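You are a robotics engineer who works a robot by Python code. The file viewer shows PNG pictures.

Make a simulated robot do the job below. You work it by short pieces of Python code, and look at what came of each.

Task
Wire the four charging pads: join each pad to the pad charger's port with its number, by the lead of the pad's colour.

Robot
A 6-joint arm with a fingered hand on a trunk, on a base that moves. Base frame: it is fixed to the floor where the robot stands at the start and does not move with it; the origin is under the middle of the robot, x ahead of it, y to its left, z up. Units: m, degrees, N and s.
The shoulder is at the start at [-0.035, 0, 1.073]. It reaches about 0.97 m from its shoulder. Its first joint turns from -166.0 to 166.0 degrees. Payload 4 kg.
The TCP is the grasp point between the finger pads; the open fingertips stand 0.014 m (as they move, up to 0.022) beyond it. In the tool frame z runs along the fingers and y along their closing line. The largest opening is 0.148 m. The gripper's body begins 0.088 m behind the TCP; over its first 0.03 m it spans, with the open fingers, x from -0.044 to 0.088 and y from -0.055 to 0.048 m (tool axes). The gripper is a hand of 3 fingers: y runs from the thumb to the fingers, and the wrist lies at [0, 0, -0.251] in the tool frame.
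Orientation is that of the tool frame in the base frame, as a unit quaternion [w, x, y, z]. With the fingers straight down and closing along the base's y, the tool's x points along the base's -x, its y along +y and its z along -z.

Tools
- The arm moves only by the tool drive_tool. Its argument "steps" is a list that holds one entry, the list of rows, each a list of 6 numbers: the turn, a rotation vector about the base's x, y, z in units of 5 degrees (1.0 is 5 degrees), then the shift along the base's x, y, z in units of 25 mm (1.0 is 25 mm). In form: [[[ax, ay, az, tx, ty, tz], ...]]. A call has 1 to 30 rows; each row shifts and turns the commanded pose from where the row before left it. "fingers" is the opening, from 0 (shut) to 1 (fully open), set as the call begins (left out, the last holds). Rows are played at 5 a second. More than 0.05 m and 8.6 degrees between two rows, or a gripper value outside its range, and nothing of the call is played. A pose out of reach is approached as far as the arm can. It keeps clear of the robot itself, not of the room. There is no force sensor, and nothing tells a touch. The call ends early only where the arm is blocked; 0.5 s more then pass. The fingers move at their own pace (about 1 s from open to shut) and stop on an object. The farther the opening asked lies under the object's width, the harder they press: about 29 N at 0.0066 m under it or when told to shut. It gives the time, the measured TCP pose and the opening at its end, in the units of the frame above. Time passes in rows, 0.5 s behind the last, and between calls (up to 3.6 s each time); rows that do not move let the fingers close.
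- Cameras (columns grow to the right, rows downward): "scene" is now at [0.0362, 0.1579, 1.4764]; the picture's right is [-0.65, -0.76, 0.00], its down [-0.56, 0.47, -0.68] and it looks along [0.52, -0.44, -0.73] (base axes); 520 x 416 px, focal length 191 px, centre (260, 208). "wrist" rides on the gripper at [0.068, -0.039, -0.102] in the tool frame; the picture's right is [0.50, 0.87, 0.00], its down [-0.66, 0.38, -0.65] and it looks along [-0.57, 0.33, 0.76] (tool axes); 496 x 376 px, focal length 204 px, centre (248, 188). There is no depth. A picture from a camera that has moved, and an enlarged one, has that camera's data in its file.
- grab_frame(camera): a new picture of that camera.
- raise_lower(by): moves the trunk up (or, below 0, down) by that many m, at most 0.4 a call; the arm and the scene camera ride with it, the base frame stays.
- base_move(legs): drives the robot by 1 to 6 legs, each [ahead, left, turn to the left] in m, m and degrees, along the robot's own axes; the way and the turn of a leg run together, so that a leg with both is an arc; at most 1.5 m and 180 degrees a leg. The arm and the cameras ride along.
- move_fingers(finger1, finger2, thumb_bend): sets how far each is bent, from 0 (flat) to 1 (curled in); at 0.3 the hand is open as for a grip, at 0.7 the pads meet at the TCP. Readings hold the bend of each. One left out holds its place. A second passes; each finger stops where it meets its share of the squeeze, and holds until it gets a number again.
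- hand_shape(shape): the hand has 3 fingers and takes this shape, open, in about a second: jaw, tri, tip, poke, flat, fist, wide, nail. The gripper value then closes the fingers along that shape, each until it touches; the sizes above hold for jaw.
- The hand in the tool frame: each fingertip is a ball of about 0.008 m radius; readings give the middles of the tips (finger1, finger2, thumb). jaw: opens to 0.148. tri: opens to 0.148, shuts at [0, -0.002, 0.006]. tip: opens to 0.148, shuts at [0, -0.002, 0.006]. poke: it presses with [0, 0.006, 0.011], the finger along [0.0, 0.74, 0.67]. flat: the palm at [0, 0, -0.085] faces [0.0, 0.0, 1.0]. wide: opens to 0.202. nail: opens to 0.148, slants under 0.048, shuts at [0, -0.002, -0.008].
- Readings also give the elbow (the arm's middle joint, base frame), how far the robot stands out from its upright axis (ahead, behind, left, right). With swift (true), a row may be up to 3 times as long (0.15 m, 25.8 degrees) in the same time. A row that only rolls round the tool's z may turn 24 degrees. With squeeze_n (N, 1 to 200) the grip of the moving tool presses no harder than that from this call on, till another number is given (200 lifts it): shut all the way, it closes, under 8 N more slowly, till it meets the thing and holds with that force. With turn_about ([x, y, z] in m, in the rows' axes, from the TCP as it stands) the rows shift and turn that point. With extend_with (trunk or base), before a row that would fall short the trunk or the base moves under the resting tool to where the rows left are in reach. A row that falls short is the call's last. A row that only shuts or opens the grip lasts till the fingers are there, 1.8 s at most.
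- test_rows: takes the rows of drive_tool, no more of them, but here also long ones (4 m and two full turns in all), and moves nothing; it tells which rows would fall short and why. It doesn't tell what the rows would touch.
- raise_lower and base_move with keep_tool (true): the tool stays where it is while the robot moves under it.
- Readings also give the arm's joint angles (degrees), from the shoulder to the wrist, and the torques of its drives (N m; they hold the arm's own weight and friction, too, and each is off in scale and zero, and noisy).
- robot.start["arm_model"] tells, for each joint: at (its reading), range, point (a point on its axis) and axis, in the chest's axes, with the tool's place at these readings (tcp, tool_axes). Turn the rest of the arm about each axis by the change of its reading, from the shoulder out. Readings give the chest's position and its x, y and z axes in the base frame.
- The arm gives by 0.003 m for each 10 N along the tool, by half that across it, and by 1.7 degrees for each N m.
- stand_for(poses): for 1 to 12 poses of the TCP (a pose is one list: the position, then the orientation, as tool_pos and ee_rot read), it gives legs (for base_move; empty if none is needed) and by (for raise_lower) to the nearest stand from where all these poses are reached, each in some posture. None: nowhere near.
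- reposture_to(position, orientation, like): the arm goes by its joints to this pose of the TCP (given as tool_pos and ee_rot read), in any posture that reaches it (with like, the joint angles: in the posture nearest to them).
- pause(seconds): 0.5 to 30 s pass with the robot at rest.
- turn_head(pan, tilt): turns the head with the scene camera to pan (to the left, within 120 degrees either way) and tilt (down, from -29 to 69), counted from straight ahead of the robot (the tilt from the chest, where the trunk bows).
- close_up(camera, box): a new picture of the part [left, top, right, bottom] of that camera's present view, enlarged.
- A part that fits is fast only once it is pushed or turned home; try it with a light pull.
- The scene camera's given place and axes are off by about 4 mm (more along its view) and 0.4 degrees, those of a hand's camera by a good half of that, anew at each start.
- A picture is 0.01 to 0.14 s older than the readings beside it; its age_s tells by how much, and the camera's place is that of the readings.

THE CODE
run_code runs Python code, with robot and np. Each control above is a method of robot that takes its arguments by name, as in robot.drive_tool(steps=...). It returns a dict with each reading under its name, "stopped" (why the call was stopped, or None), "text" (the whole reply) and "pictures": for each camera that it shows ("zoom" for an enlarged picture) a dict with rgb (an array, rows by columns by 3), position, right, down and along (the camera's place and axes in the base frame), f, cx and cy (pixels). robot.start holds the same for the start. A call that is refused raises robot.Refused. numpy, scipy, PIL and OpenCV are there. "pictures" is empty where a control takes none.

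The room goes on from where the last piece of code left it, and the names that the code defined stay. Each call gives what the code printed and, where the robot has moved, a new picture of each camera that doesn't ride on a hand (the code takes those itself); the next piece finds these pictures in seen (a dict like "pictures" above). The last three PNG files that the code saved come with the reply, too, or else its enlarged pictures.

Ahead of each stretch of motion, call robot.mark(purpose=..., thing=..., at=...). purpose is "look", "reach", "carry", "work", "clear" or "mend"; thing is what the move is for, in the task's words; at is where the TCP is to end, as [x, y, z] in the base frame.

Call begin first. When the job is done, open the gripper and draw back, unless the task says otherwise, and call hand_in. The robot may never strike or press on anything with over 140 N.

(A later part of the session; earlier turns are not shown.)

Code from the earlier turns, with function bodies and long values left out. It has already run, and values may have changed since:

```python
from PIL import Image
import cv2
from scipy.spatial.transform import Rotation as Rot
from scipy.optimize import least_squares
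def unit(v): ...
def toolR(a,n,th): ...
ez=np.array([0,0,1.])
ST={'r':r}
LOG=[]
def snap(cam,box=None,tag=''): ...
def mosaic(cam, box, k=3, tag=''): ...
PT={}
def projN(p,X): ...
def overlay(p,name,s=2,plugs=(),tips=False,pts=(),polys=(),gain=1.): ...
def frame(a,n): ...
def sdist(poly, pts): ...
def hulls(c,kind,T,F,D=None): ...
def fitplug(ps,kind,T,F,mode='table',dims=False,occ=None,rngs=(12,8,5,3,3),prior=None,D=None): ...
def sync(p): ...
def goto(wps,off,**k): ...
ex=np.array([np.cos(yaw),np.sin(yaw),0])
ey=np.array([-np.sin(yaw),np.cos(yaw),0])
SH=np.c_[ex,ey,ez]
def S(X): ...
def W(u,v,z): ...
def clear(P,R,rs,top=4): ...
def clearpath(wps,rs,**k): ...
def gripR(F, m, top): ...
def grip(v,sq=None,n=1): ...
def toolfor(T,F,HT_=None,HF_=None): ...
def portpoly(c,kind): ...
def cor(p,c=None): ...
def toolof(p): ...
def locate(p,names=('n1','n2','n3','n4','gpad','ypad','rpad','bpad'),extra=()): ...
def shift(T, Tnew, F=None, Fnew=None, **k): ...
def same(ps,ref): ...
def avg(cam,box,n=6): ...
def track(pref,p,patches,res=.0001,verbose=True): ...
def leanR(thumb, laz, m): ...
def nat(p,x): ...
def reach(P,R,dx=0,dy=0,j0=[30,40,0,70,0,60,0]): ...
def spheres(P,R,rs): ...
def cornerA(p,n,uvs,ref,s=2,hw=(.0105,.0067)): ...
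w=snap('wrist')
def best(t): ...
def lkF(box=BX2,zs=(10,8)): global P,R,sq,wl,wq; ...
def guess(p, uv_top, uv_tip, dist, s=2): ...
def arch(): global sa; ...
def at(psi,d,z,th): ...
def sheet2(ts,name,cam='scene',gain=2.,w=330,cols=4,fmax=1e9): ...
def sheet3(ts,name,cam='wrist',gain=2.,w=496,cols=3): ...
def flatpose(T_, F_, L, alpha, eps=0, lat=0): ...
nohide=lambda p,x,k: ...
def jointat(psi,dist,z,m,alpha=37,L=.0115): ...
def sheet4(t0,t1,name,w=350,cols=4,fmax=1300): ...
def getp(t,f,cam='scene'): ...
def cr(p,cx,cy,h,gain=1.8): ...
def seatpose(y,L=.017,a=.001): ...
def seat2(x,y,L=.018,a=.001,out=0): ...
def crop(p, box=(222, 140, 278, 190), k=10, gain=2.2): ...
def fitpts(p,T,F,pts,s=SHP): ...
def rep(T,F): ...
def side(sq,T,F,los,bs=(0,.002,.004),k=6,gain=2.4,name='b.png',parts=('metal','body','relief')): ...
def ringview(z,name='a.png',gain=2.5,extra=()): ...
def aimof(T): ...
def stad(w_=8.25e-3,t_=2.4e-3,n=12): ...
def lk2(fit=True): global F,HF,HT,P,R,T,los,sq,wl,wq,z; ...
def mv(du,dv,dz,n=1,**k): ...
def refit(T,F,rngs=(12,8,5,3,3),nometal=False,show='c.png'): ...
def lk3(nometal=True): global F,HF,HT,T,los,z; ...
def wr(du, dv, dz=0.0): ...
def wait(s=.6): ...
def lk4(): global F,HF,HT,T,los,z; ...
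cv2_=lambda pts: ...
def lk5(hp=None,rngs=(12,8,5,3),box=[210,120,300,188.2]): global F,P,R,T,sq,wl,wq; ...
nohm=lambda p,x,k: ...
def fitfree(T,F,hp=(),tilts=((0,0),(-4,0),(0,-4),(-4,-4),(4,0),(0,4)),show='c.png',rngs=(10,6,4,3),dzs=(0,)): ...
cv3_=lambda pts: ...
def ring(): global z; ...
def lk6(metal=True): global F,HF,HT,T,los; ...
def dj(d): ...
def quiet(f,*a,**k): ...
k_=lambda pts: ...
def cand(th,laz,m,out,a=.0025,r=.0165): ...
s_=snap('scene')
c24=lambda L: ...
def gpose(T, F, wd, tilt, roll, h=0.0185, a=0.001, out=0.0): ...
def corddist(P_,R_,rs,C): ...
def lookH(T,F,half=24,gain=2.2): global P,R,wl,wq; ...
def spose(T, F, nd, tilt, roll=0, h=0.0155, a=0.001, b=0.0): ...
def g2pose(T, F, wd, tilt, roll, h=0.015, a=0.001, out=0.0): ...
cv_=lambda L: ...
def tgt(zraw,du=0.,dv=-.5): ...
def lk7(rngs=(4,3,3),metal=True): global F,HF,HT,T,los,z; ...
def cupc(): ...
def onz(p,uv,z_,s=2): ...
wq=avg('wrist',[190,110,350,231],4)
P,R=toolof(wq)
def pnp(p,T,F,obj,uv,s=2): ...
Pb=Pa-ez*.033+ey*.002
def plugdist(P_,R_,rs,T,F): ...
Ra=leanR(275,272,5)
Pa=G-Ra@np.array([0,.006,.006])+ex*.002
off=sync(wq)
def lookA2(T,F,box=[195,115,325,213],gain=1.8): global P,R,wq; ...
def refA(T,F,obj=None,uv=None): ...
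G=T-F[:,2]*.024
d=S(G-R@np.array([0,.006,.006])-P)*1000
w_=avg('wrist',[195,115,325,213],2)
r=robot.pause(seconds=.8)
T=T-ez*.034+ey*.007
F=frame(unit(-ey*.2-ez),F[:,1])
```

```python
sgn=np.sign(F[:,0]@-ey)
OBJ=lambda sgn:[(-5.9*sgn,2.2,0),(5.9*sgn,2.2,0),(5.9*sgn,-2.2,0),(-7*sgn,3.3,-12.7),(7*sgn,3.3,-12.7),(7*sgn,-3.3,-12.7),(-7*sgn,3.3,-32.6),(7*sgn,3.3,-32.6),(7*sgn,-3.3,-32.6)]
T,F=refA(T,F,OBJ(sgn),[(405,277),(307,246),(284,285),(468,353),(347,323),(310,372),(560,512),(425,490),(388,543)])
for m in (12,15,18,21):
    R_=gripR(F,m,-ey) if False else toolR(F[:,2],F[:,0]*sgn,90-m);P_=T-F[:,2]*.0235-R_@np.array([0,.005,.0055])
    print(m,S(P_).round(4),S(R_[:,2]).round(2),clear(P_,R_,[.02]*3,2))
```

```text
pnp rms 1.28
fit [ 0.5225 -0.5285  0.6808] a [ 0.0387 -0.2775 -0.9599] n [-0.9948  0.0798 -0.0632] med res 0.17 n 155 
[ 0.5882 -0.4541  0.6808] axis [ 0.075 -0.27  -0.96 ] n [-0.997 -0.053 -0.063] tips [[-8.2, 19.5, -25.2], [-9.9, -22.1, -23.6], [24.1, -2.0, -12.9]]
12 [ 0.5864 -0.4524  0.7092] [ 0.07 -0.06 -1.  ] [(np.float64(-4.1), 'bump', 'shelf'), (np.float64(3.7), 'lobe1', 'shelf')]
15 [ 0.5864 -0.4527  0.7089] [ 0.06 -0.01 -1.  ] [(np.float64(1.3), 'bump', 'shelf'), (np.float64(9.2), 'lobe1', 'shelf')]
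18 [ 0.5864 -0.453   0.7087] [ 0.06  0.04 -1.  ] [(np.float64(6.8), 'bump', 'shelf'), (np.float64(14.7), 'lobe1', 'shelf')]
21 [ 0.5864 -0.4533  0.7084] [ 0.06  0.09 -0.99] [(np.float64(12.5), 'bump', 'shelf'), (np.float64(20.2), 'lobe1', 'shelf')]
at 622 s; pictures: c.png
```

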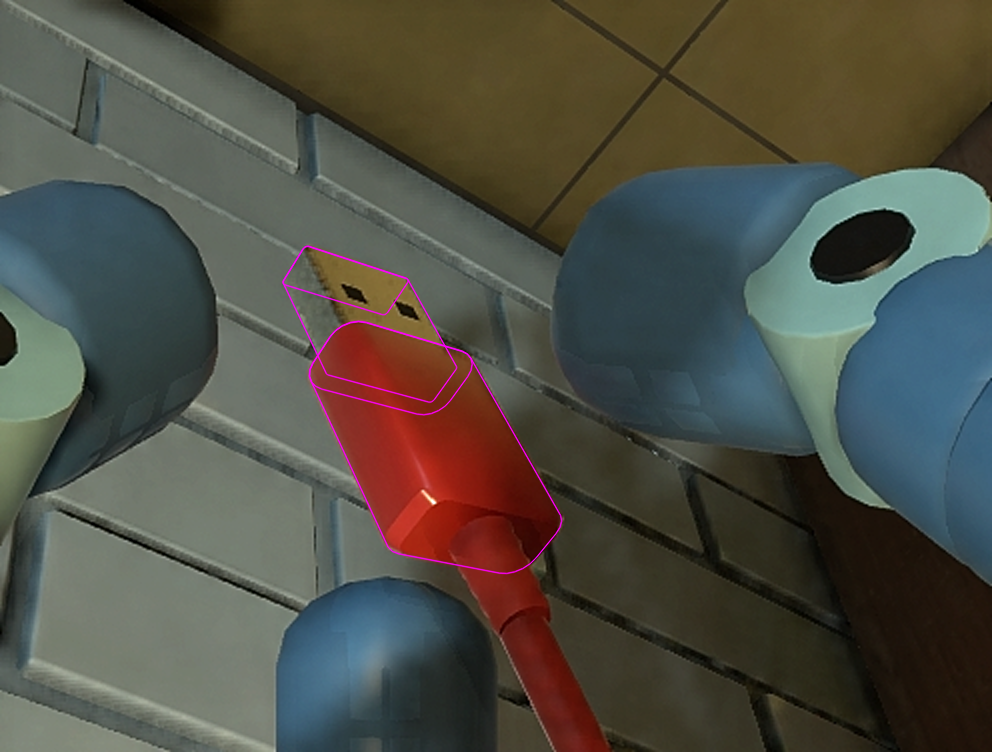

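```python
def portpose(port,m,dep,h=.0235):
    R_=toolR(-ez,ey,90-m);return port-ez*dep+ez*h-R_@np.array([0,.005,.0055]),R_
for m in (17,9,0,-8):
    print(m,[(d_,[(float(a),b,c) for a,b,c in clear(*portpose(PT['p3'],m,d_*.001,.025),[.011]*3,1)][0]) for d_ in (-5,0,4,8,12)])
print(reach(*portpose(PT['p3'],17,0),j0=[20,40,0,70,0,60,60]))
```

```text
17 [(-5, (-1.8, 'dj2', 'bAr')), (0, (-6.8, 'dj2', 'bAr')), (4, (-10.5, 'dj2', 'bAr')), (8, (-11.2, 'dj2', 'bAr')), (12, (-11.2, 'dj2', 'bAr'))]
9 [(-5, (3.3, 'dj2', 'bAr')), (0, (-1.6, 'dj2', 'bAr')), (4, (-5.3, 'dj2', 'bAr')), (8, (-8.6, 'dj2', 'bAr')), (12, (-9.3, 'dj2', 'bAr'))]
0 [(-5, (6.6, 'cap2', 'bAr')), (0, (4.2, 'cap2', 'bAr')), (4, (0.5, 'dj2', 'bAr')), (8, (-2.9, 'dj2', 'bAr')), (12, (-5.5, 'dj2', 'bAr'))]
-8 [(-5, (9.9, 'cap2', 'bAr')), (0, (7.1, 'cap2', 'bAr')), (4, (5.6, 'cap2', 'bAr')), (8, (2.4, 'dj2', 'bAr')), (12, (-0.5, 'dj2', 'bAr'))]
([13.0, 37.0, 0.0, 85.0, -20.0, 49.0, 98.0], np.float64(0.0))
at 622 s; pictures: none, as the robot has not moved
```

```python
Rg=toolR(F[:,2],F[:,0]*sgn,90-17.5);Pg=T-F[:,2]*.0245-Rg@np.array([0,.005,.0055])
print(clear(Pg,Rg,[.02]*3,2),np.degrees(Rot.from_matrix(Rg@R.T).as_rotvec()))
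off=sync(wq)
r=goto([(Pg,Rg)],off,vmax=.003,amax=2.5,fingers=.14)
r=grip(0.,6,7)
lookA2(T,F)
```

```text
[(np.float64(6.2), 'bump', 'shelf'), (np.float64(13.9), 'lobe1', 'shelf')] [-3.603  -2.9866 -1.8658]
rows 3 t 623.3 pos [ 0.5225 -0.5281  0.7113] err mm [ 0.9 -1.6 -0.7] deg [ 0.17 -0.08 -0.26] j [46.9, 58.4, 0.0, 73.6, 16.4, 40.8, -144.4] tq [3.42, -23.25, 0.12, -5.85, -0.04, -0.06, 0.06] bend [0.66, 0.67, 0.63] tips [[0.0138, 0.0085, 0.0032], [-0.0145, 0.0085, 0.0046], [0.0002, -0.0187, 0.0047]]
None t 625.4 pos [0.5225, -0.5279, 0.7112] width 0.0028 bend [0.69, 0.68, 0.69] tips [[0.0093, 0.0038, 0.0064], [-0.0098, 0.0035, 0.0055], [0.0003, -0.0067, 0.0044]] tq [3.87, -23.3, 0.15, -5.68, 0.05, -0.16, 0.03]
at 625 s; pictures: scene, a.png
```

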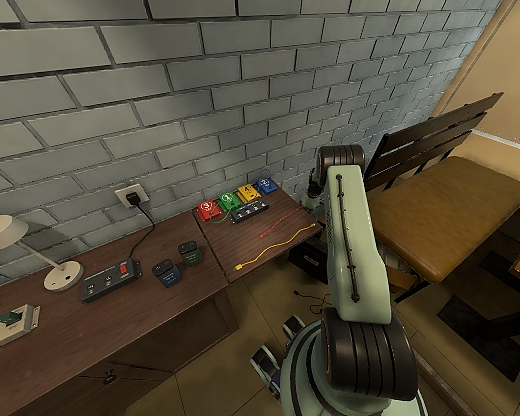

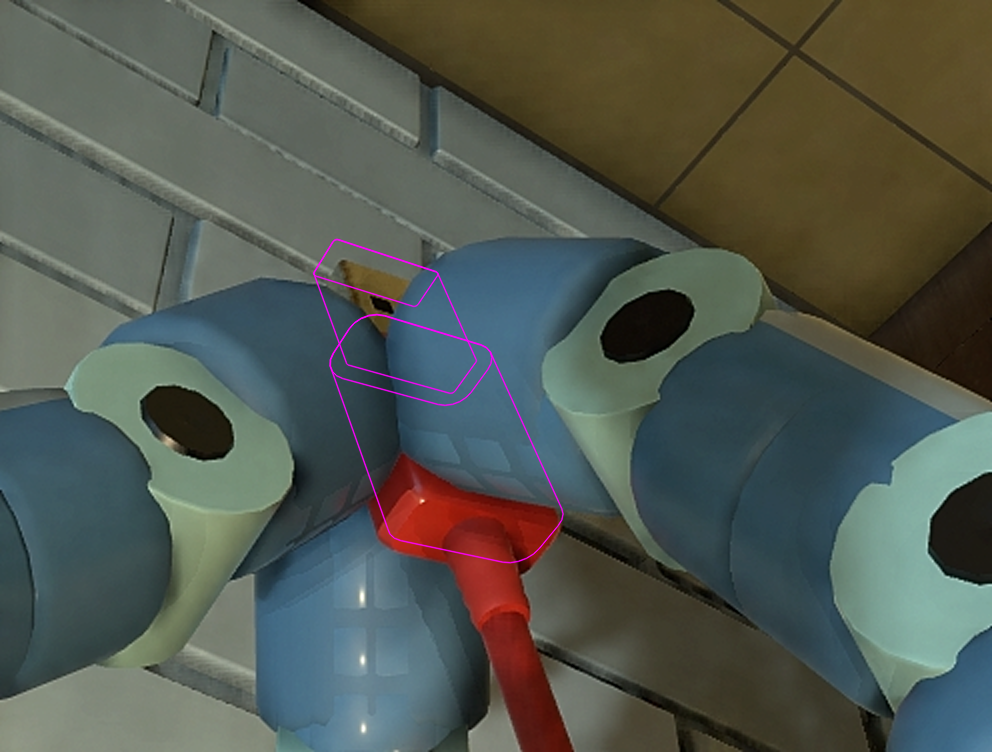

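```python
wz=avg('wrist',[225,138,280,200],6);same([wz],wq)
b=(225,138,280,200);k=16;im=crop(wz,b,k,2.6);Image.fromarray(im).save('a.png');cv_=lambda L:[(b[0]+x/k,b[1]+y/k) for x,y in L]
```

```text
at 625 s; pictures: a.png
```

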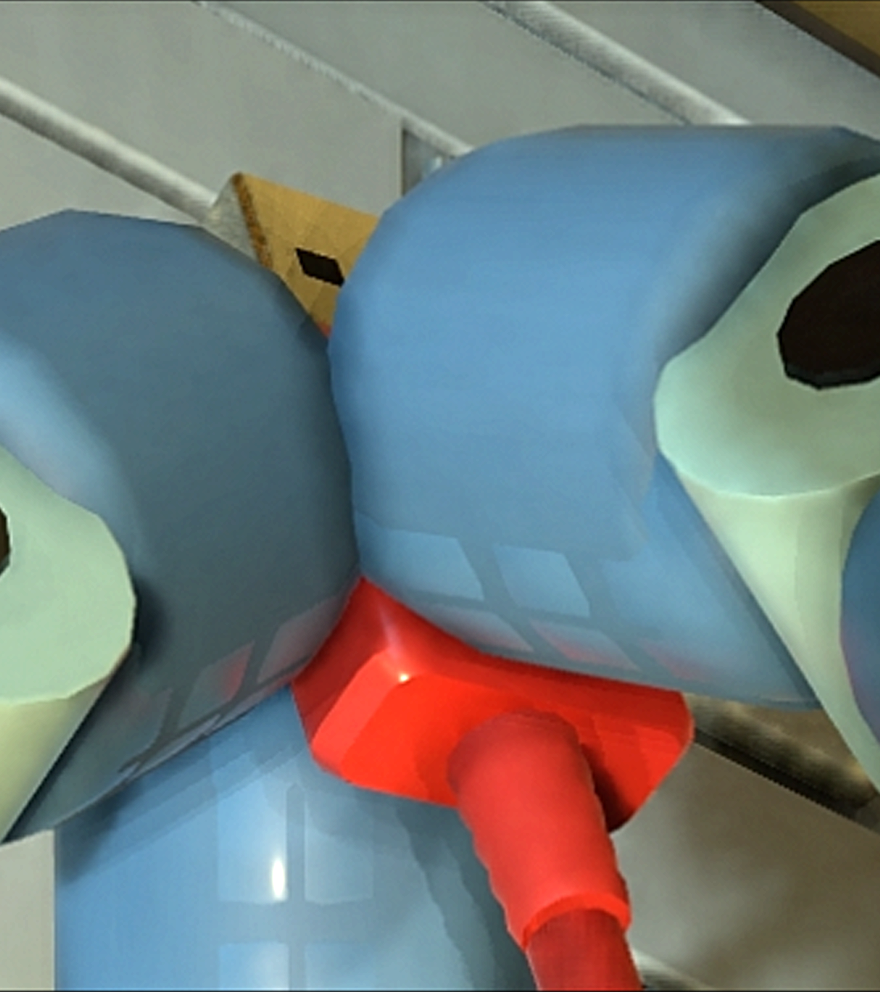

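```python
AS=dict(r1=3.0,r2=2.5,z1=33.8,z2=43.,hx=2.95,hz=6.3,hw=1.25,hh=1.0)
def outA(c,T,F,s):
    H=hulls(c,'A',T,F,None);an=np.linspace(0,2*np.pi,25)[:-1]
    ring_=lambda r_,z_:projN(c,T+np.c_[r_*np.cos(an),r_*np.sin(an),np.full(24,-z_)]*.001@F.T)
    cvx=lambda uv:uv[cv2.convexHull(uv.astype(np.float32),returnPoints=False)[:,0]]
    a,b=ring_(s['r1'],s['z1']),ring_(s['r2'],s['z2'])
    o={'metal':H[0],'body':H[1],'relief':cvx(np.r_[a,b]),'top':cvx(b)}
    for nm,sx in (('hp',1),('hm',-1)):
        for sy,t in ((1,''),(-1,'b')):
            o[nm+t]=cvx(projN(c,T+np.array([(sx*s['hx']+i*s['hw'],2.2*sy,-s['hz']+j*s['hh']) for i,j in((1,1),(1,-1),(-1,-1),(-1,1))])*.001@F.T))
    return o
def fitA(p,T,F,pts,free=(),fix=False,prior=None):
    c=cor(p);k=p['f']/w['f'];E={n:(np.array(v)-[w['cx'],w['cy']])*k+[p['cx'],p['cy']] for n,v in pts.items()}
    def un(x):
        s=dict(AS)
        for n,d in zip(free,x[6:]): s[n]+=d
        Q=Rot.from_rotvec(x[3:6]*.05).as_matrix();C=T-F[:,2]*.025;F2=Q@F;return C+x[:3]*1e-3+F2[:,2]*.025,F2,s
    def f(x):
        T_,F_,s=un(x);H=outA(c,T_,F_,s);return np.concatenate([x[:6]*(30 if fix else .1),x[6:]*.05]+[sdist(H[n],e) for n,e in E.items()]+([prior(T_,F_)] if prior else []))
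    N=6+len(free);so=least_squares(f,np.zeros(N),jac=lambda x:np.array([(f(x+e*4e-3)-f(x-e*4e-3))/8e-3 for e in np.eye(N)]).T);print('rms',so.fun[N:].std().round(2));return un(so.x)
def drawA(p,T,F,name,b=(225,138,280,200),k=16,gain=2.6,polys=(),parts=('metal','body','relief','top','hp','hm')):
    im=crop(p,b,k,gain).copy();H=outA(cor(p),T,F,AS)
    for h in [H[n] for n in parts]: cv2.polylines(im,[np.round(((nat(p,h)-b[:2])*k-.5)*16).astype(np.int32)],True,(255,0,255),1,cv2.LINE_AA,4)
    for X in polys: cv2.polylines(im,[np.round(((nat(p,projN(cor(p),X))-b[:2])*k-.5)*16).astype(np.int32)],True,(0,255,255),1,cv2.LINE_AA,4)
    Image.fromarray(im).save(name)
wfree=[p for p in LOG if p['cam']=='wrist' and 621.5<p['t']<622.9][-1];print(wfree['t'],sgn)
cf=lambda L:[tuple(nat(wfree,np.array(x)/2.)) for x in L]
ht='hp' if sgn>0 else 'hm';hg='hm' if sgn>0 else 'hp'
_,_,AS=fitA(wfree,T,F,{'relief':cf([(450,553),(455,532),(475,518),(500,517),(520,540),(537,580),(550,612),(470,588),(497,625)]),'top':cf([(500,620),(512,612),(535,608)]),ht:cf([(342,283),(352,285),(363,289),(368,304),(358,301),(347,298)]),hg:cf([(393,299),(413,305),(419,319),(399,313)])},free=tuple(AS),fix=True)
print({k_:round(v,2) for k_,v in AS.items()})
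drawA(wfree,T,F,'b.png',b=(225,140,280,205),k=14)
Tf_,Ff_=T.copy(),F.copy()
pts={'metal':cv_([(237,174),(300,190),(375,213),(222,195),(208,222)]),'body':cv_([(295,690),(305,735),(318,762),(350,783),(440,803),(688,705),(693,740),(665,782),(625,822)]),
     'relief':cv_([(447,770),(460,738),(490,718),(530,712),(570,725),(590,780),(610,850),(630,905),(470,835),(500,905),(522,945)]),'top':cv_([(530,925),(555,903),(590,895),(620,902)]),ht:cv_([(295,249),(315,254),(335,260),(302,275),(340,287)])}
T,F,_=fitA(wz,Tf_,Ff_,pts);T,F,_=fitA(wz,T,F,pts);drawA(wz,T,F,'a.png')
HT=R.T@(T-P);HF=R.T@F;print(HT*1000,HF.round(3),'tips',[(F.T@(P+R@t_-T)*1000).round(1).tolist() for t_ in wz['tips']])
```

```text
622.2 1.0
rms 0.7
{'r1': np.float64(2.73), 'r2': np.float64(2.03), 'z1': np.float64(33.56), 'z2': np.float64(42.43), 'hx': np.float64(2.83), 'hz': np.float64(5.65), 'hw': np.float64(1.49), 'hh': np.float64(1.14)}
rms 0.81
rms 0.81
[-0.9883 -0.1727 30.0521] [[-0.055  0.998 -0.024]
 [-0.968 -0.059 -0.242]
 [-0.243  0.01   0.97 ]] tips [[1.3, 9.8, -24.1], [2.9, -9.2, -24.5], [12.5, 1.4, -23.3]]
at 625 s; pictures: b.png, a.png
```

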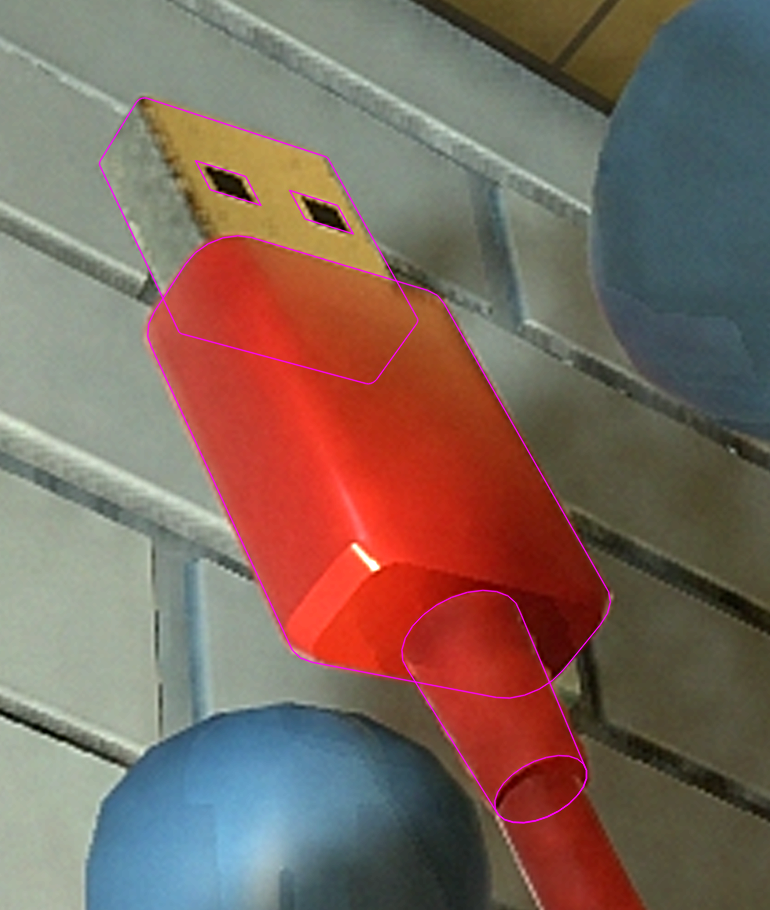

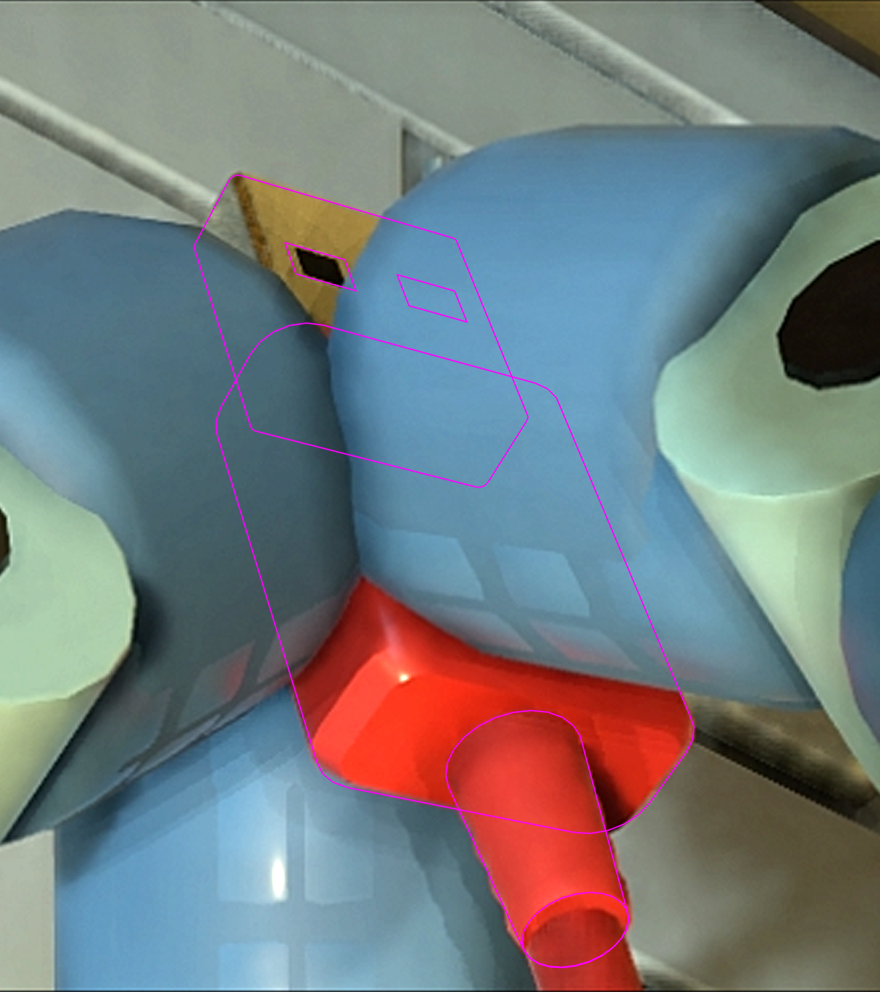

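```python
FAd=frame(-ez,ex)
Fent=Rot.from_rotvec(ex*np.radians(7)).as_matrix()@FAd;print(S(Fent[:,2]))
Ph,Rh=toolfor(PT['p3']+ez*.024-ey*.004,Fent);print(S(Ph),S(Rh[:,2]),np.degrees(np.arctan2(*S(-Rh[:,1])[[1,0]])))
for d_ in (-24,0,3,5): print(d_,clear(*toolfor(PT['p3']-ez*d_*.001,Fent),[.0105,.0105,.007],2))
off=sync(wq)
wps=[(W(.588,-.462,.76),leanR(272,272,4)),(W(.59,-.475,.86),leanR(262,272,3)),(W(.60,-.48,1.0),leanR(220,0,0)),(W(.61,-.48,1.11),leanR(160,0,0)),(W(.625,-.47,1.11),leanR(100,0,0))]
print(clearpath([(p_+off[0],off[1]@r_) for p_,r_ in wps],[.0105]*3))
robot.mark(purpose='carry',thing='red lead USB-A plug to charger port 3',at=Ph.tolist())
r=goto(wps,off,vmax=.022,amax=7)
w_=snap('wrist');Image.fromarray(cv2.resize(np.clip(w_['rgb']*1.3,0,255).astype(np.uint8),None,fx=2,fy=2,interpolation=cv2.INTER_CUBIC)).save('a.png')
u=projN(cor(s_),W(.62,-.42,.93));sq3=avg('scene',[u[0]-75,u[1]-60,u[0]+75,u[1]+60],2);Image.fromarray(cv2.resize(np.clip(sq3['rgb']*1.4,0,255).astype(np.uint8),None,fx=2,fy=2,interpolation=cv2.INTER_CUBIC)).save('b.png')
```

```text
[ 0.      0.1219 -0.9925]
[ 0.684  -0.1997  0.8903] [ 0.0097 -0.1234 -0.9923] 86.60821439452499
-24 [(np.float64(23.4), 'cap2', 'bAr'), (np.float64(26.3), 'dj2', 'bAr')]
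0 [(np.float64(3.9), 'dj2', 'bAr'), (np.float64(8.3), 'cap2', 'bAr')]
3 [(np.float64(1.5), 'dj2', 'bAr'), (np.float64(7.4), 'cap2', 'bA')]
5 [(np.float64(-0.0), 'dj2', 'bAr'), (np.float64(6.2), 'cap2', 'bA')]
[(np.float64(6.8), 'bump', 'shelf', 0), (np.float64(15.5), 'mj1', 'shelf', 1), (np.float64(22.1), 'mj1', 'shelf', 2)]
rows 31 t 632.5 pos [ 0.5575 -0.5509  1.1095] err mm [ 0.2 -2.6 -1.3] deg [-0.29  0.05 -0.07] j [49.0, 47.6, 0.0, 25.2, 7.3, 100.4, 40.4] tq [3.94, -23.42, 0.15, -6.73, 0.05, -0.19, -0.06] bend [0.69, 0.69, 0.7] tips [[0.0082, 0.0023, 0.0065], [-0.0098, 0.0035, 0.0055], [0.0003, -0.0067, 0.0044]]
at 633 s; pictures: scene, a.png, b.png
```

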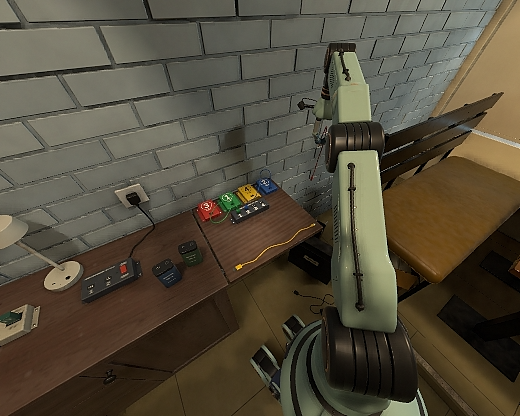

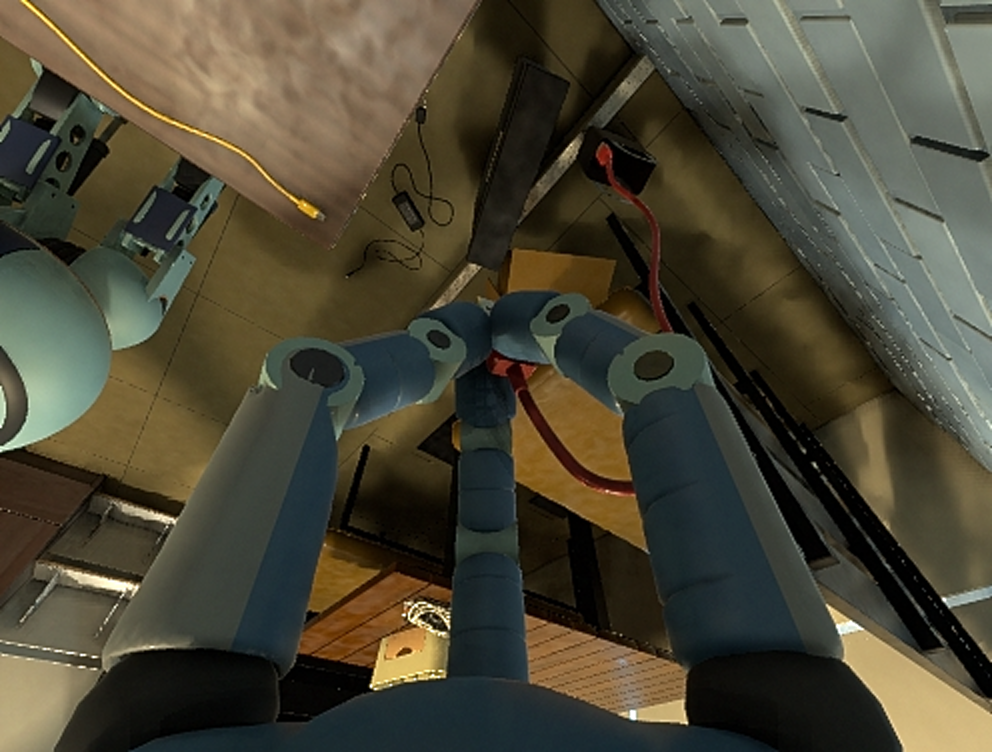

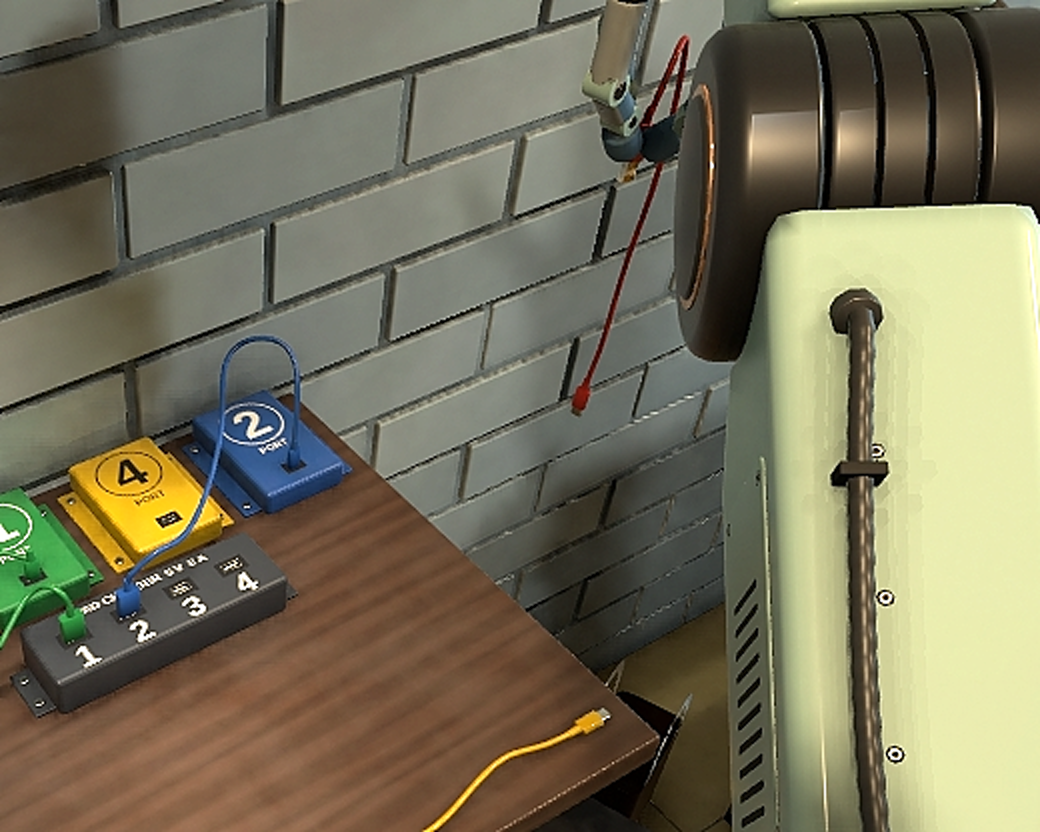

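```python
wps=[(W(.615,-.445,.98),leanR(90,0,0)),(W(.63,-.35,.935),leanR(88,90,2)),(W(.66,-.25,.915),leanR(87,90,5)),(Ph+ez*.006-ex*.006,Rh),(Ph,Rh)]
r=goto(wps,off,vmax=.02,amax=6)
r=robot.pause(seconds=.5);ST['r']=r
for i in range(3): snap('wrist');LOG.pop()
wz=avg('wrist',[215,120,290,205],6);wl=mosaic('wrist',[130,20,400,200],5,'loc');same([wz],wl);P,R=toolof(wl)
overlay(wl,'b.png',1,polys=[portpoly(PT[n],'A') for n in ('p2','p3','p4')],gain=1.6)
drawA(wz,P+R@HT,R@HF,'a.png',b=(215,120,290,205),k=12,polys=[portpoly(PT['p3'],'A')])
u=projN(cor(s_),W(.68,-.27,.87));sq3=avg('scene',[u[0]-50,u[1]-40,u[0]+50,u[1]+40],2);Image.fromarray(cv2.resize(np.clip(sq3['rgb']*1.4,0,255).astype(np.uint8),None,fx=2,fy=2,interpolation=cv2.INTER_CUBIC)).save('c.png')
```

```text
rows 21 t 639.1 pos [ 0.6524 -0.2911  0.8902] err mm [ 0.6 -2.8 -0.9] deg [-0.2  -0.09 -0.29] j [18.2, 34.7, 0.0, 82.7, -5.4, 51.4, 86.5] tq [1.27, -20.53, 0.28, -6.84, 0.1, -0.24, -0.01] bend [0.69, 0.69, 0.7] tips [[0.0082, 0.0023, 0.0065], [-0.0096, 0.0032, 0.006], [-0.0001, -0.0058, 0.0045]]
at 640 s; pictures: scene, b.png, a.png, c.png
```

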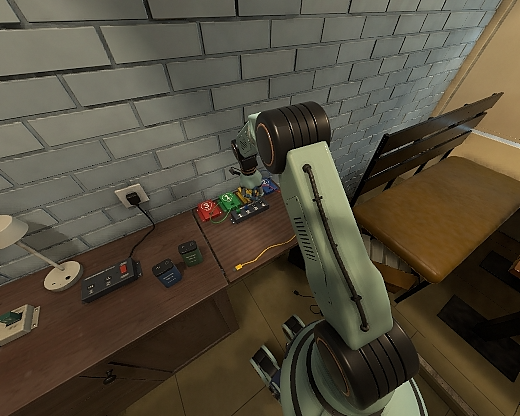

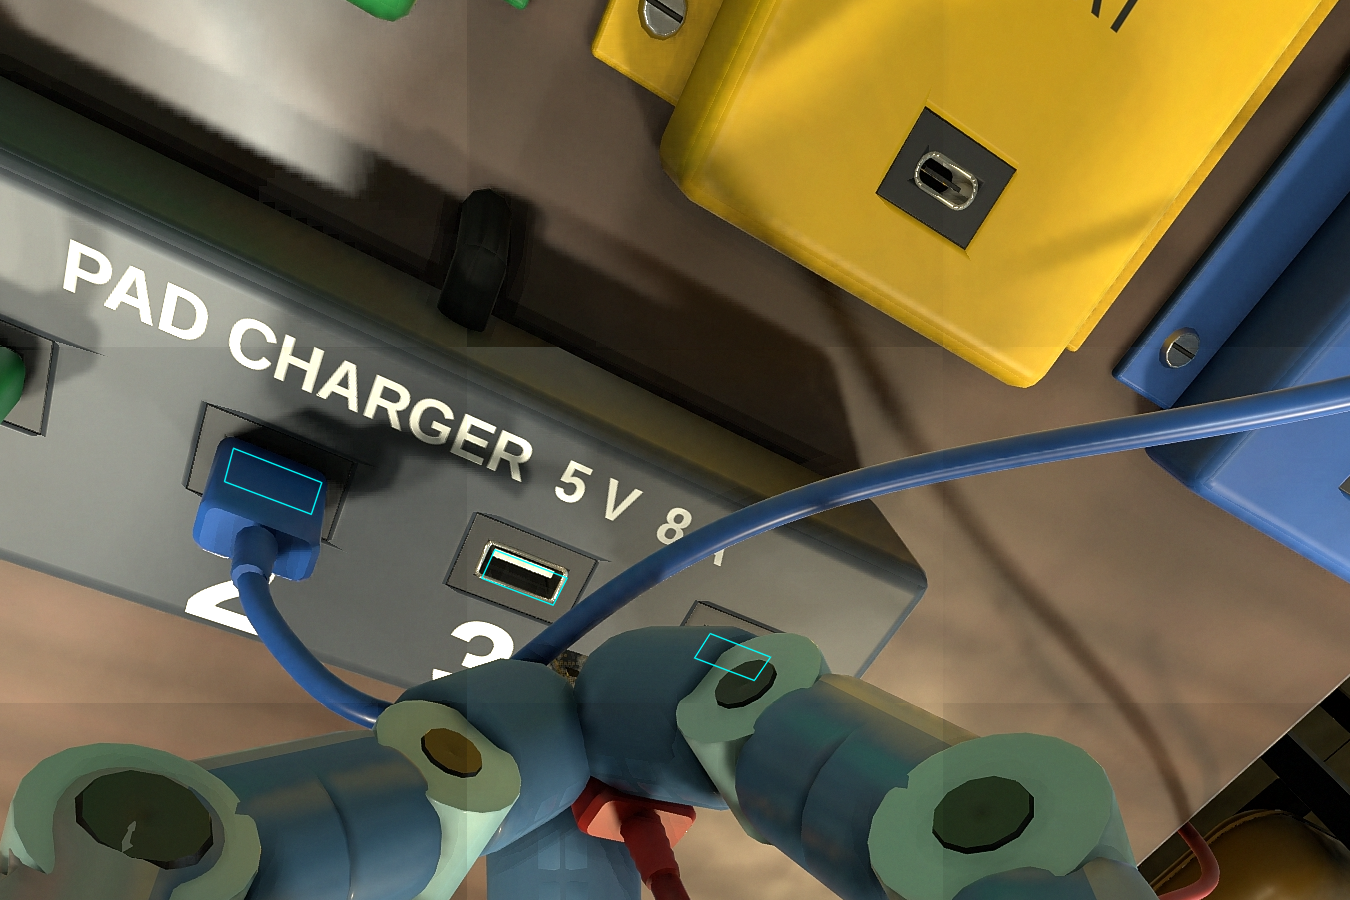

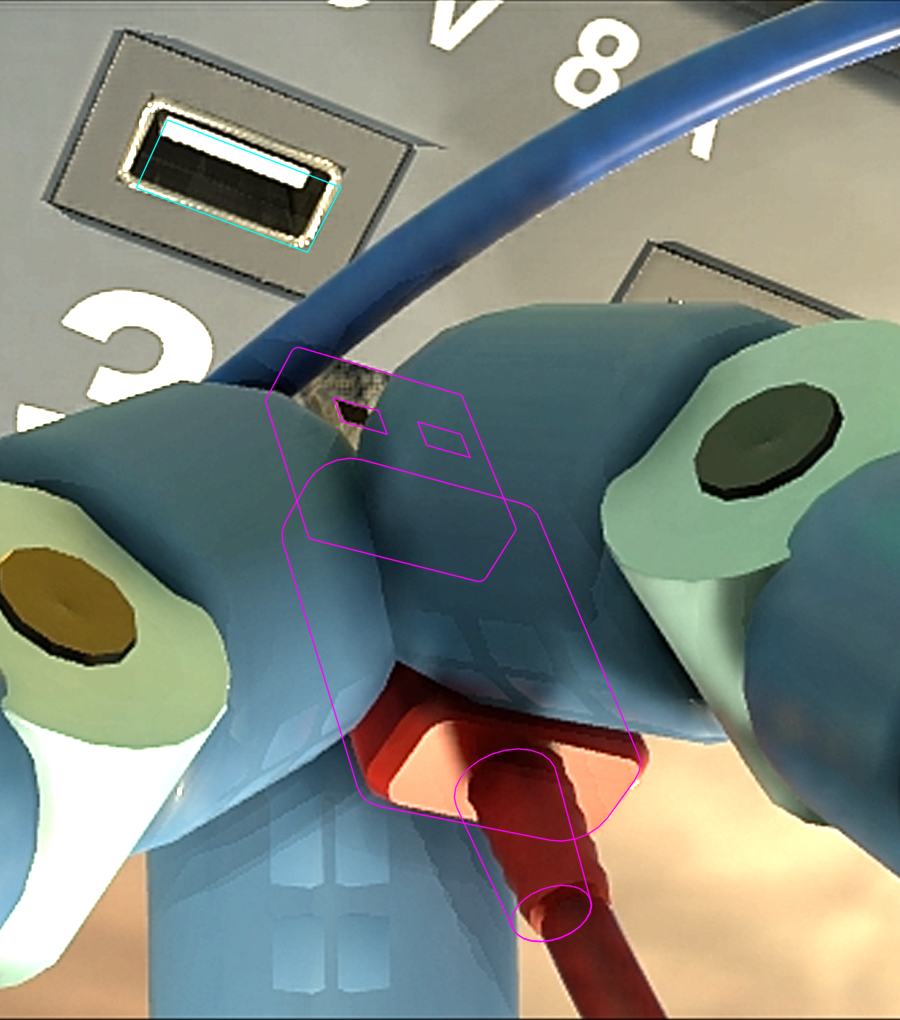

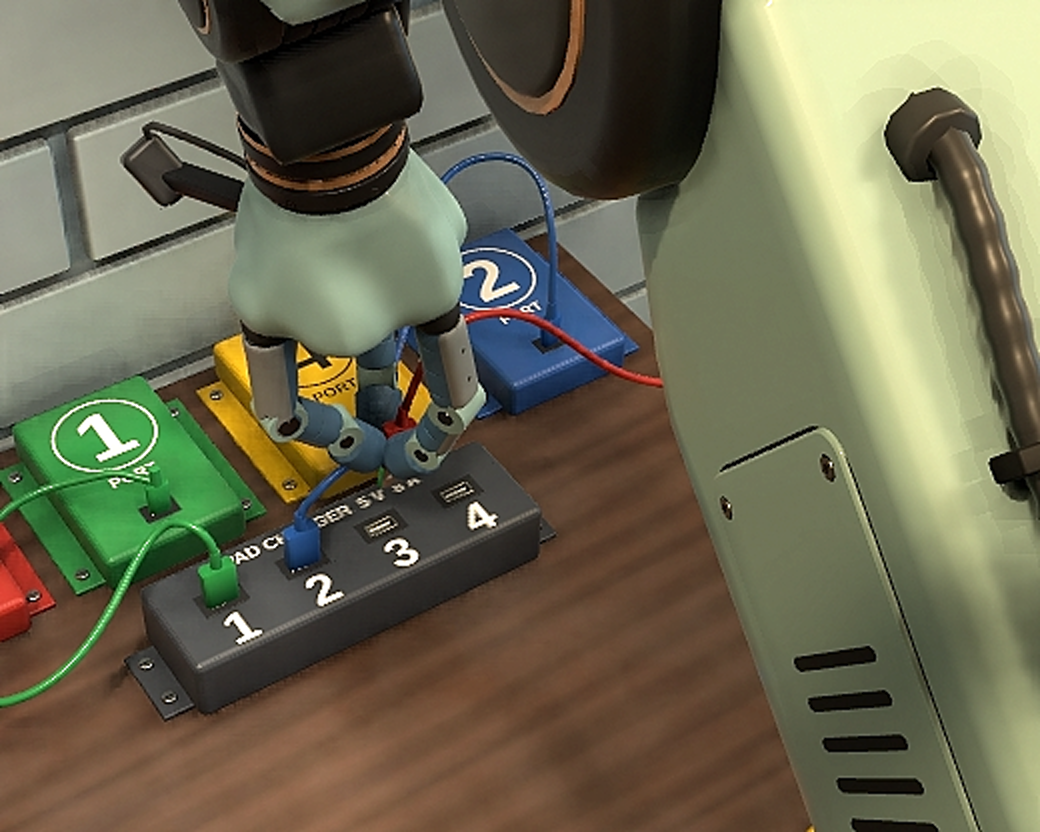

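```python
b=(215,120,290,205);k=12;cv_=lambda L:[(b[0]+x/k,b[1]+y/k) for x,y in L]
def n2p(p,uv): return (np.array(uv)-[w['cx'],w['cy']])*p['f']/w['f']+[p['cx'],p['cy']]
PORT=PT['p3']
ex1=cornerA(wl,'p3',[n2p(wl,x) for x in cv_([(161,107),(334,177),(304,238),(132,172)])],wl,s=1,hw=(.0063,.00265))
ex2=cornerA(wl,'p3',[n2p(wl,x) for x in cv_([(126,36),(411,150),(54,200)])],wl,s=1,hw=(.0103,.0065))
ex3=cornerA(wl,'p2',[(205,403),(357,464),(186,488)],wl,s=1,hw=(.0103,.0065))
locate(wl,names=('ypad',),extra=ex1+ex2+ex3);P,R=toolof(wl)
WREF=wl;zt_=PORT[2]
def pz_(uv): return onz(wl,uv,zt_,1)
PATCH=[('ch',pz_((275,358)),(.006,.004)),('ar',pz_((370,398)),(.006,.004)),('er',pz_((480,445)),(.006,.004)),('5v',pz_((600,495)),(.006,.004)),('pad',pz_((135,290)),(.008,.004)),('yp',PT['ypad'],(.011,.008))]
pts={'metal':cv_([(340,360),(365,367),(385,373)]),'body':cv_([(355,745),(368,780),(392,803),(460,817),(645,738),(650,762),(628,795),(605,822)]),
     'relief':cv_([(468,785),(478,762),(505,749),(540,749),(565,765),(585,820),(603,875),(485,835),(510,885),(530,925)]),'top':cv_([(540,905),(560,888),(590,884)]),ht:cv_([(337,399),(352,402),(365,406),(343,419),(362,424)])}
T,F,_=fitA(wz,P+R@HT,R@HF,pts);T,F,_=fitA(wz,T,F,pts)
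drawA(wz,T,F,'a.png',b=b,k=12,polys=[portpoly(PORT,'A')])
HT=R.T@(T-P);HF=R.T@F;print(HT*1000,HF.round(3),'tips',[(F.T@(P+R@t_-T)*1000).round(1).tolist() for t_ in wz['tips']])
print('tip-port',S(T-PORT)*1000,(SH.T@F).round(3))
u=projN(cor(s_),PORT+ez*.014);sq=avg('scene',[u[0]-9,u[1]-7.2,u[0]+9,u[1]+7.2],8);overlay(sq,'b.png',2,[('A',T,F)],polys=[portpoly(PORT,'A')],gain=1.8);overlay(sq,'c.png',2,gain=1.8)
```

```text
located by ['p3', 'p3', 'p3', 'p3', 'p3', 'p3', 'p3', 'p2', 'p2', 'p2', 'ypad'] shift mm [-0.67 -0.34  0.61] [-0.06 -0.05  0.11] res [ 0.01 -0.03  0.05 -0.15 -0.19  0.13 -0.15  0.19  0.04 -0.27  0.16 -0.16
 -0.15  0.14  0.38  0.21 -0.48 -0.08  0.12  0.03  0.14 -0.02]
rms 0.58
rms 0.58
[-0.6677 -1.2805 29.0771] [[-0.022  0.999 -0.041]
 [-0.96  -0.033 -0.278]
 [-0.279  0.033  0.96 ]] tips [[2.7, 8.0, -23.0], [2.3, -9.8, -23.0], [11.2, -0.1, -22.4]]
tip-port [ 0.7723 -5.4963 24.4704] [[ 0.032  0.999 -0.013]
 [ 0.988 -0.03   0.155]
 [ 0.154 -0.017 -0.988]]
at 640 s; pictures: a.png, b.png, c.png
```

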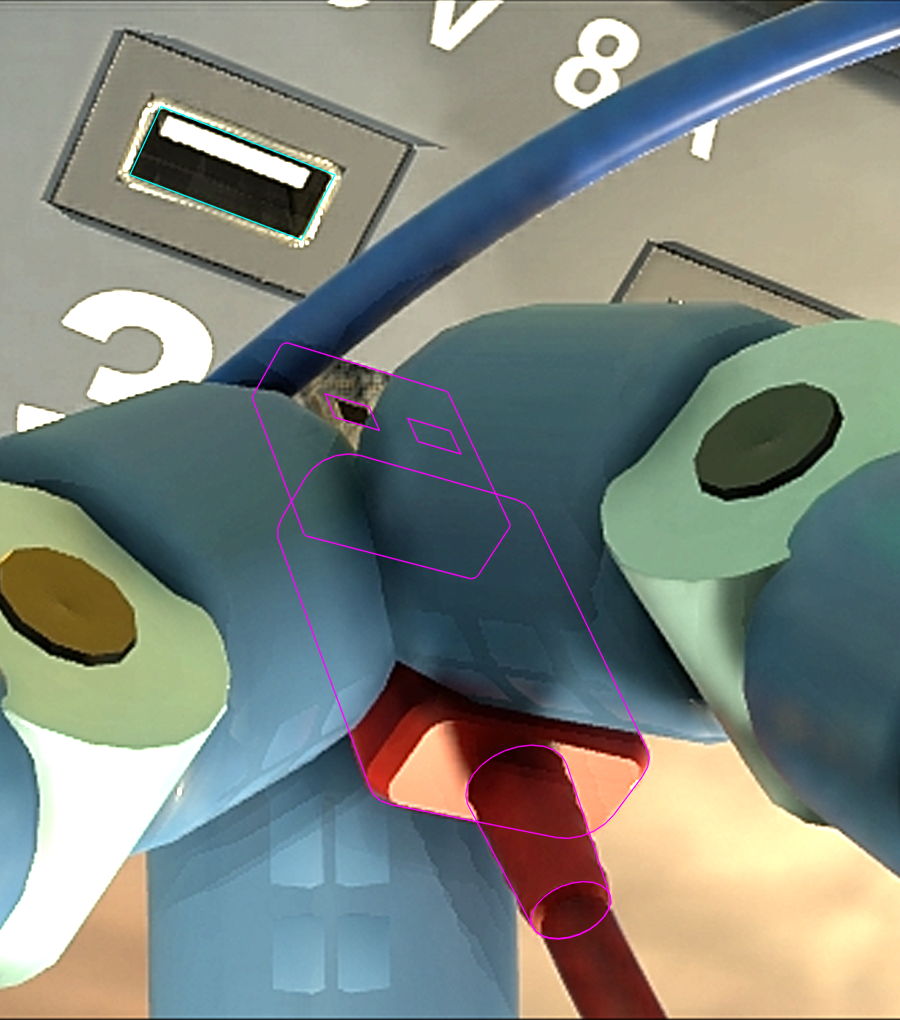

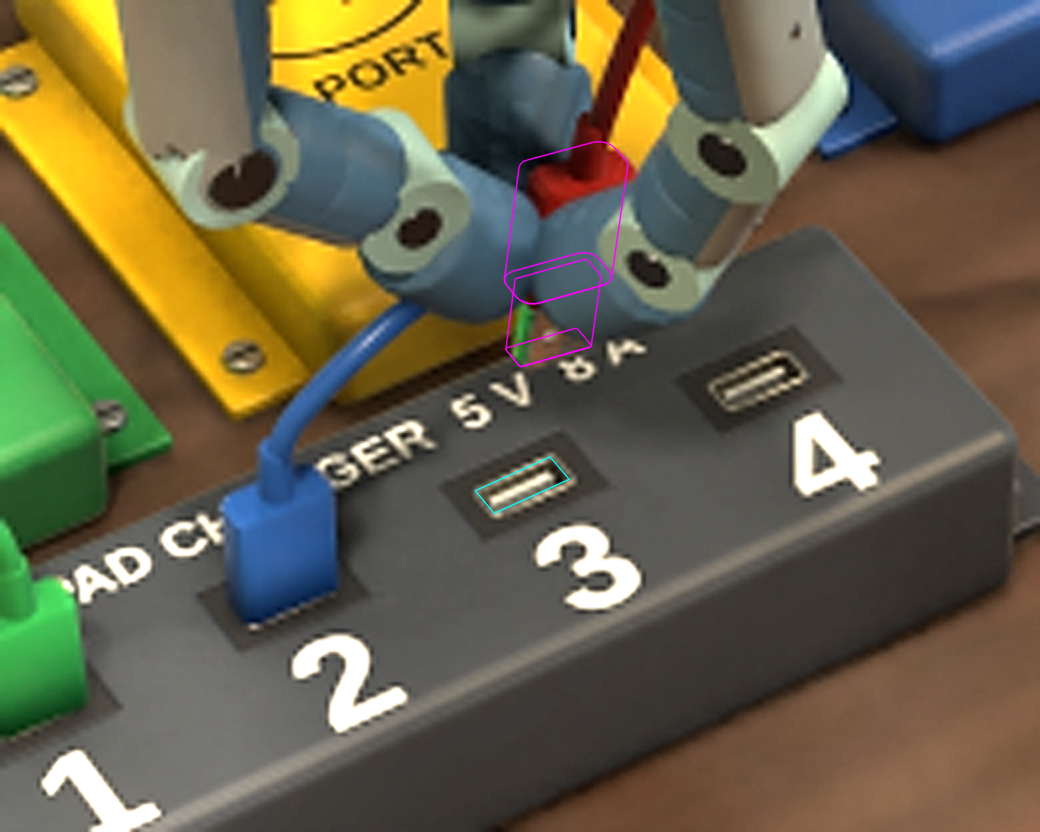

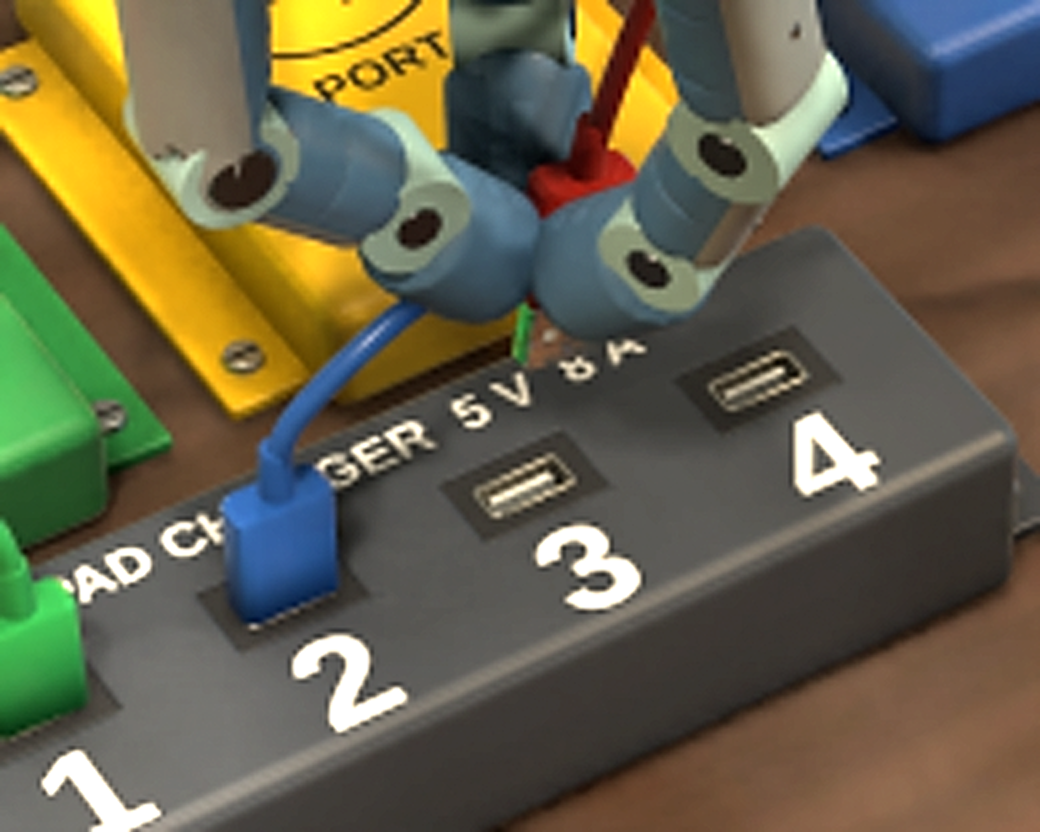

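```python
Fent=Rot.from_rotvec(ex*np.radians(8)).as_matrix()@FAd
los=unit(T-cor(wz)['position']);print(S(los))
r=shift(T,PORT+ez*.0045-los*.0013,F,Fent,vmax=.005,amax=2)
def lkA(b=(222,132,287,205),k=13,gain=2.6):
    global wz,wl,P,R,sq,cv_
    for i in range(3): snap('wrist');LOG.pop()
    wz=avg('wrist',list(b),6);wl=mosaic('wrist',[130,20,400,200],5,'loc');same([wz],wl);track(WREF,wl,PATCH);P,R=toolof(wl)
    T_,F_=P+R@HT,R@HF;print('tip-port if the grip is unchanged',(S(T_-PORT)*1000).round(2),(SH.T@F_).round(3).tolist(),'tq',ST['r']['joint torques'][1:4:2])
    drawA(wz,T_,F_,'a.png',b=b,k=k,polys=[portpoly(PORT,'A')],gain=gain);cv_=lambda L:[(b[0]+x/k,b[1]+y/k) for x,y in L]
    u=projN(cor(s_),PORT+ez*.012);sq=avg('scene',[u[0]-7,u[1]-5.6,u[0]+7,u[1]+5.6],8);overlay(sq,'b.png',2,[('A',T_,F_)],polys=[portpoly(PORT,'A')],gain=1.8);overlay(sq,'c.png',2,gain=1.8)
    return T_,F_
T,F=lkA()
```

```text
[-0.4571 -0.3236 -0.8285]
rows 5 t 641.2 pos [ 0.652 -0.284  0.871] err mm [ 0.1 -2.1 -1.2] deg [ 0.15 -0.1  -0.33] j [17.3, 35.2, 0.0, 85.4, -6.3, 47.2, 86.7] tq [0.41, -20.16, 0.29, -6.34, 0.35, -0.32, 0.01] bend [0.69, 0.69, 0.7] tips [[0.0082, 0.0023, 0.0065], [-0.01, 0.0036, 0.0059], [-0.0008, -0.0052, 0.0034]]
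located by ['ch', 'ar', 'er', '5v', 'pad', 'yp'] shift mm [ 0.15 -0.8   0.4 ] [0.   0.   0.04] res [-0.    0.01  0.   -0.   -0.01 -0.    0.01  0.01  0.01  0.01 -0.   -0.02]
located by ['ch', 'ar', 'er', '5v', 'pad', 'yp'] shift mm [ 0.15 -0.8   0.4 ] [0.   0.   0.04] res [-0.    0.   -0.   -0.    0.01  0.01  0.    0.    0.    0.01 -0.   -0.02]
[('ch', 0.99), ('ar', 0.98), ('er', 0.64), ('5v', 0.98), ('pad', 0.99), ('yp', 0.91)]
tip-port if the grip is unchanged [-0.17  0.94  5.67] [[0.002, 1.0, -0.001], [0.989, -0.001, 0.145], [0.145, -0.001, -0.989]] tq [-20.16, -6.34]
at 641 s; pictures: scene, a.png, b.png, c.png
```

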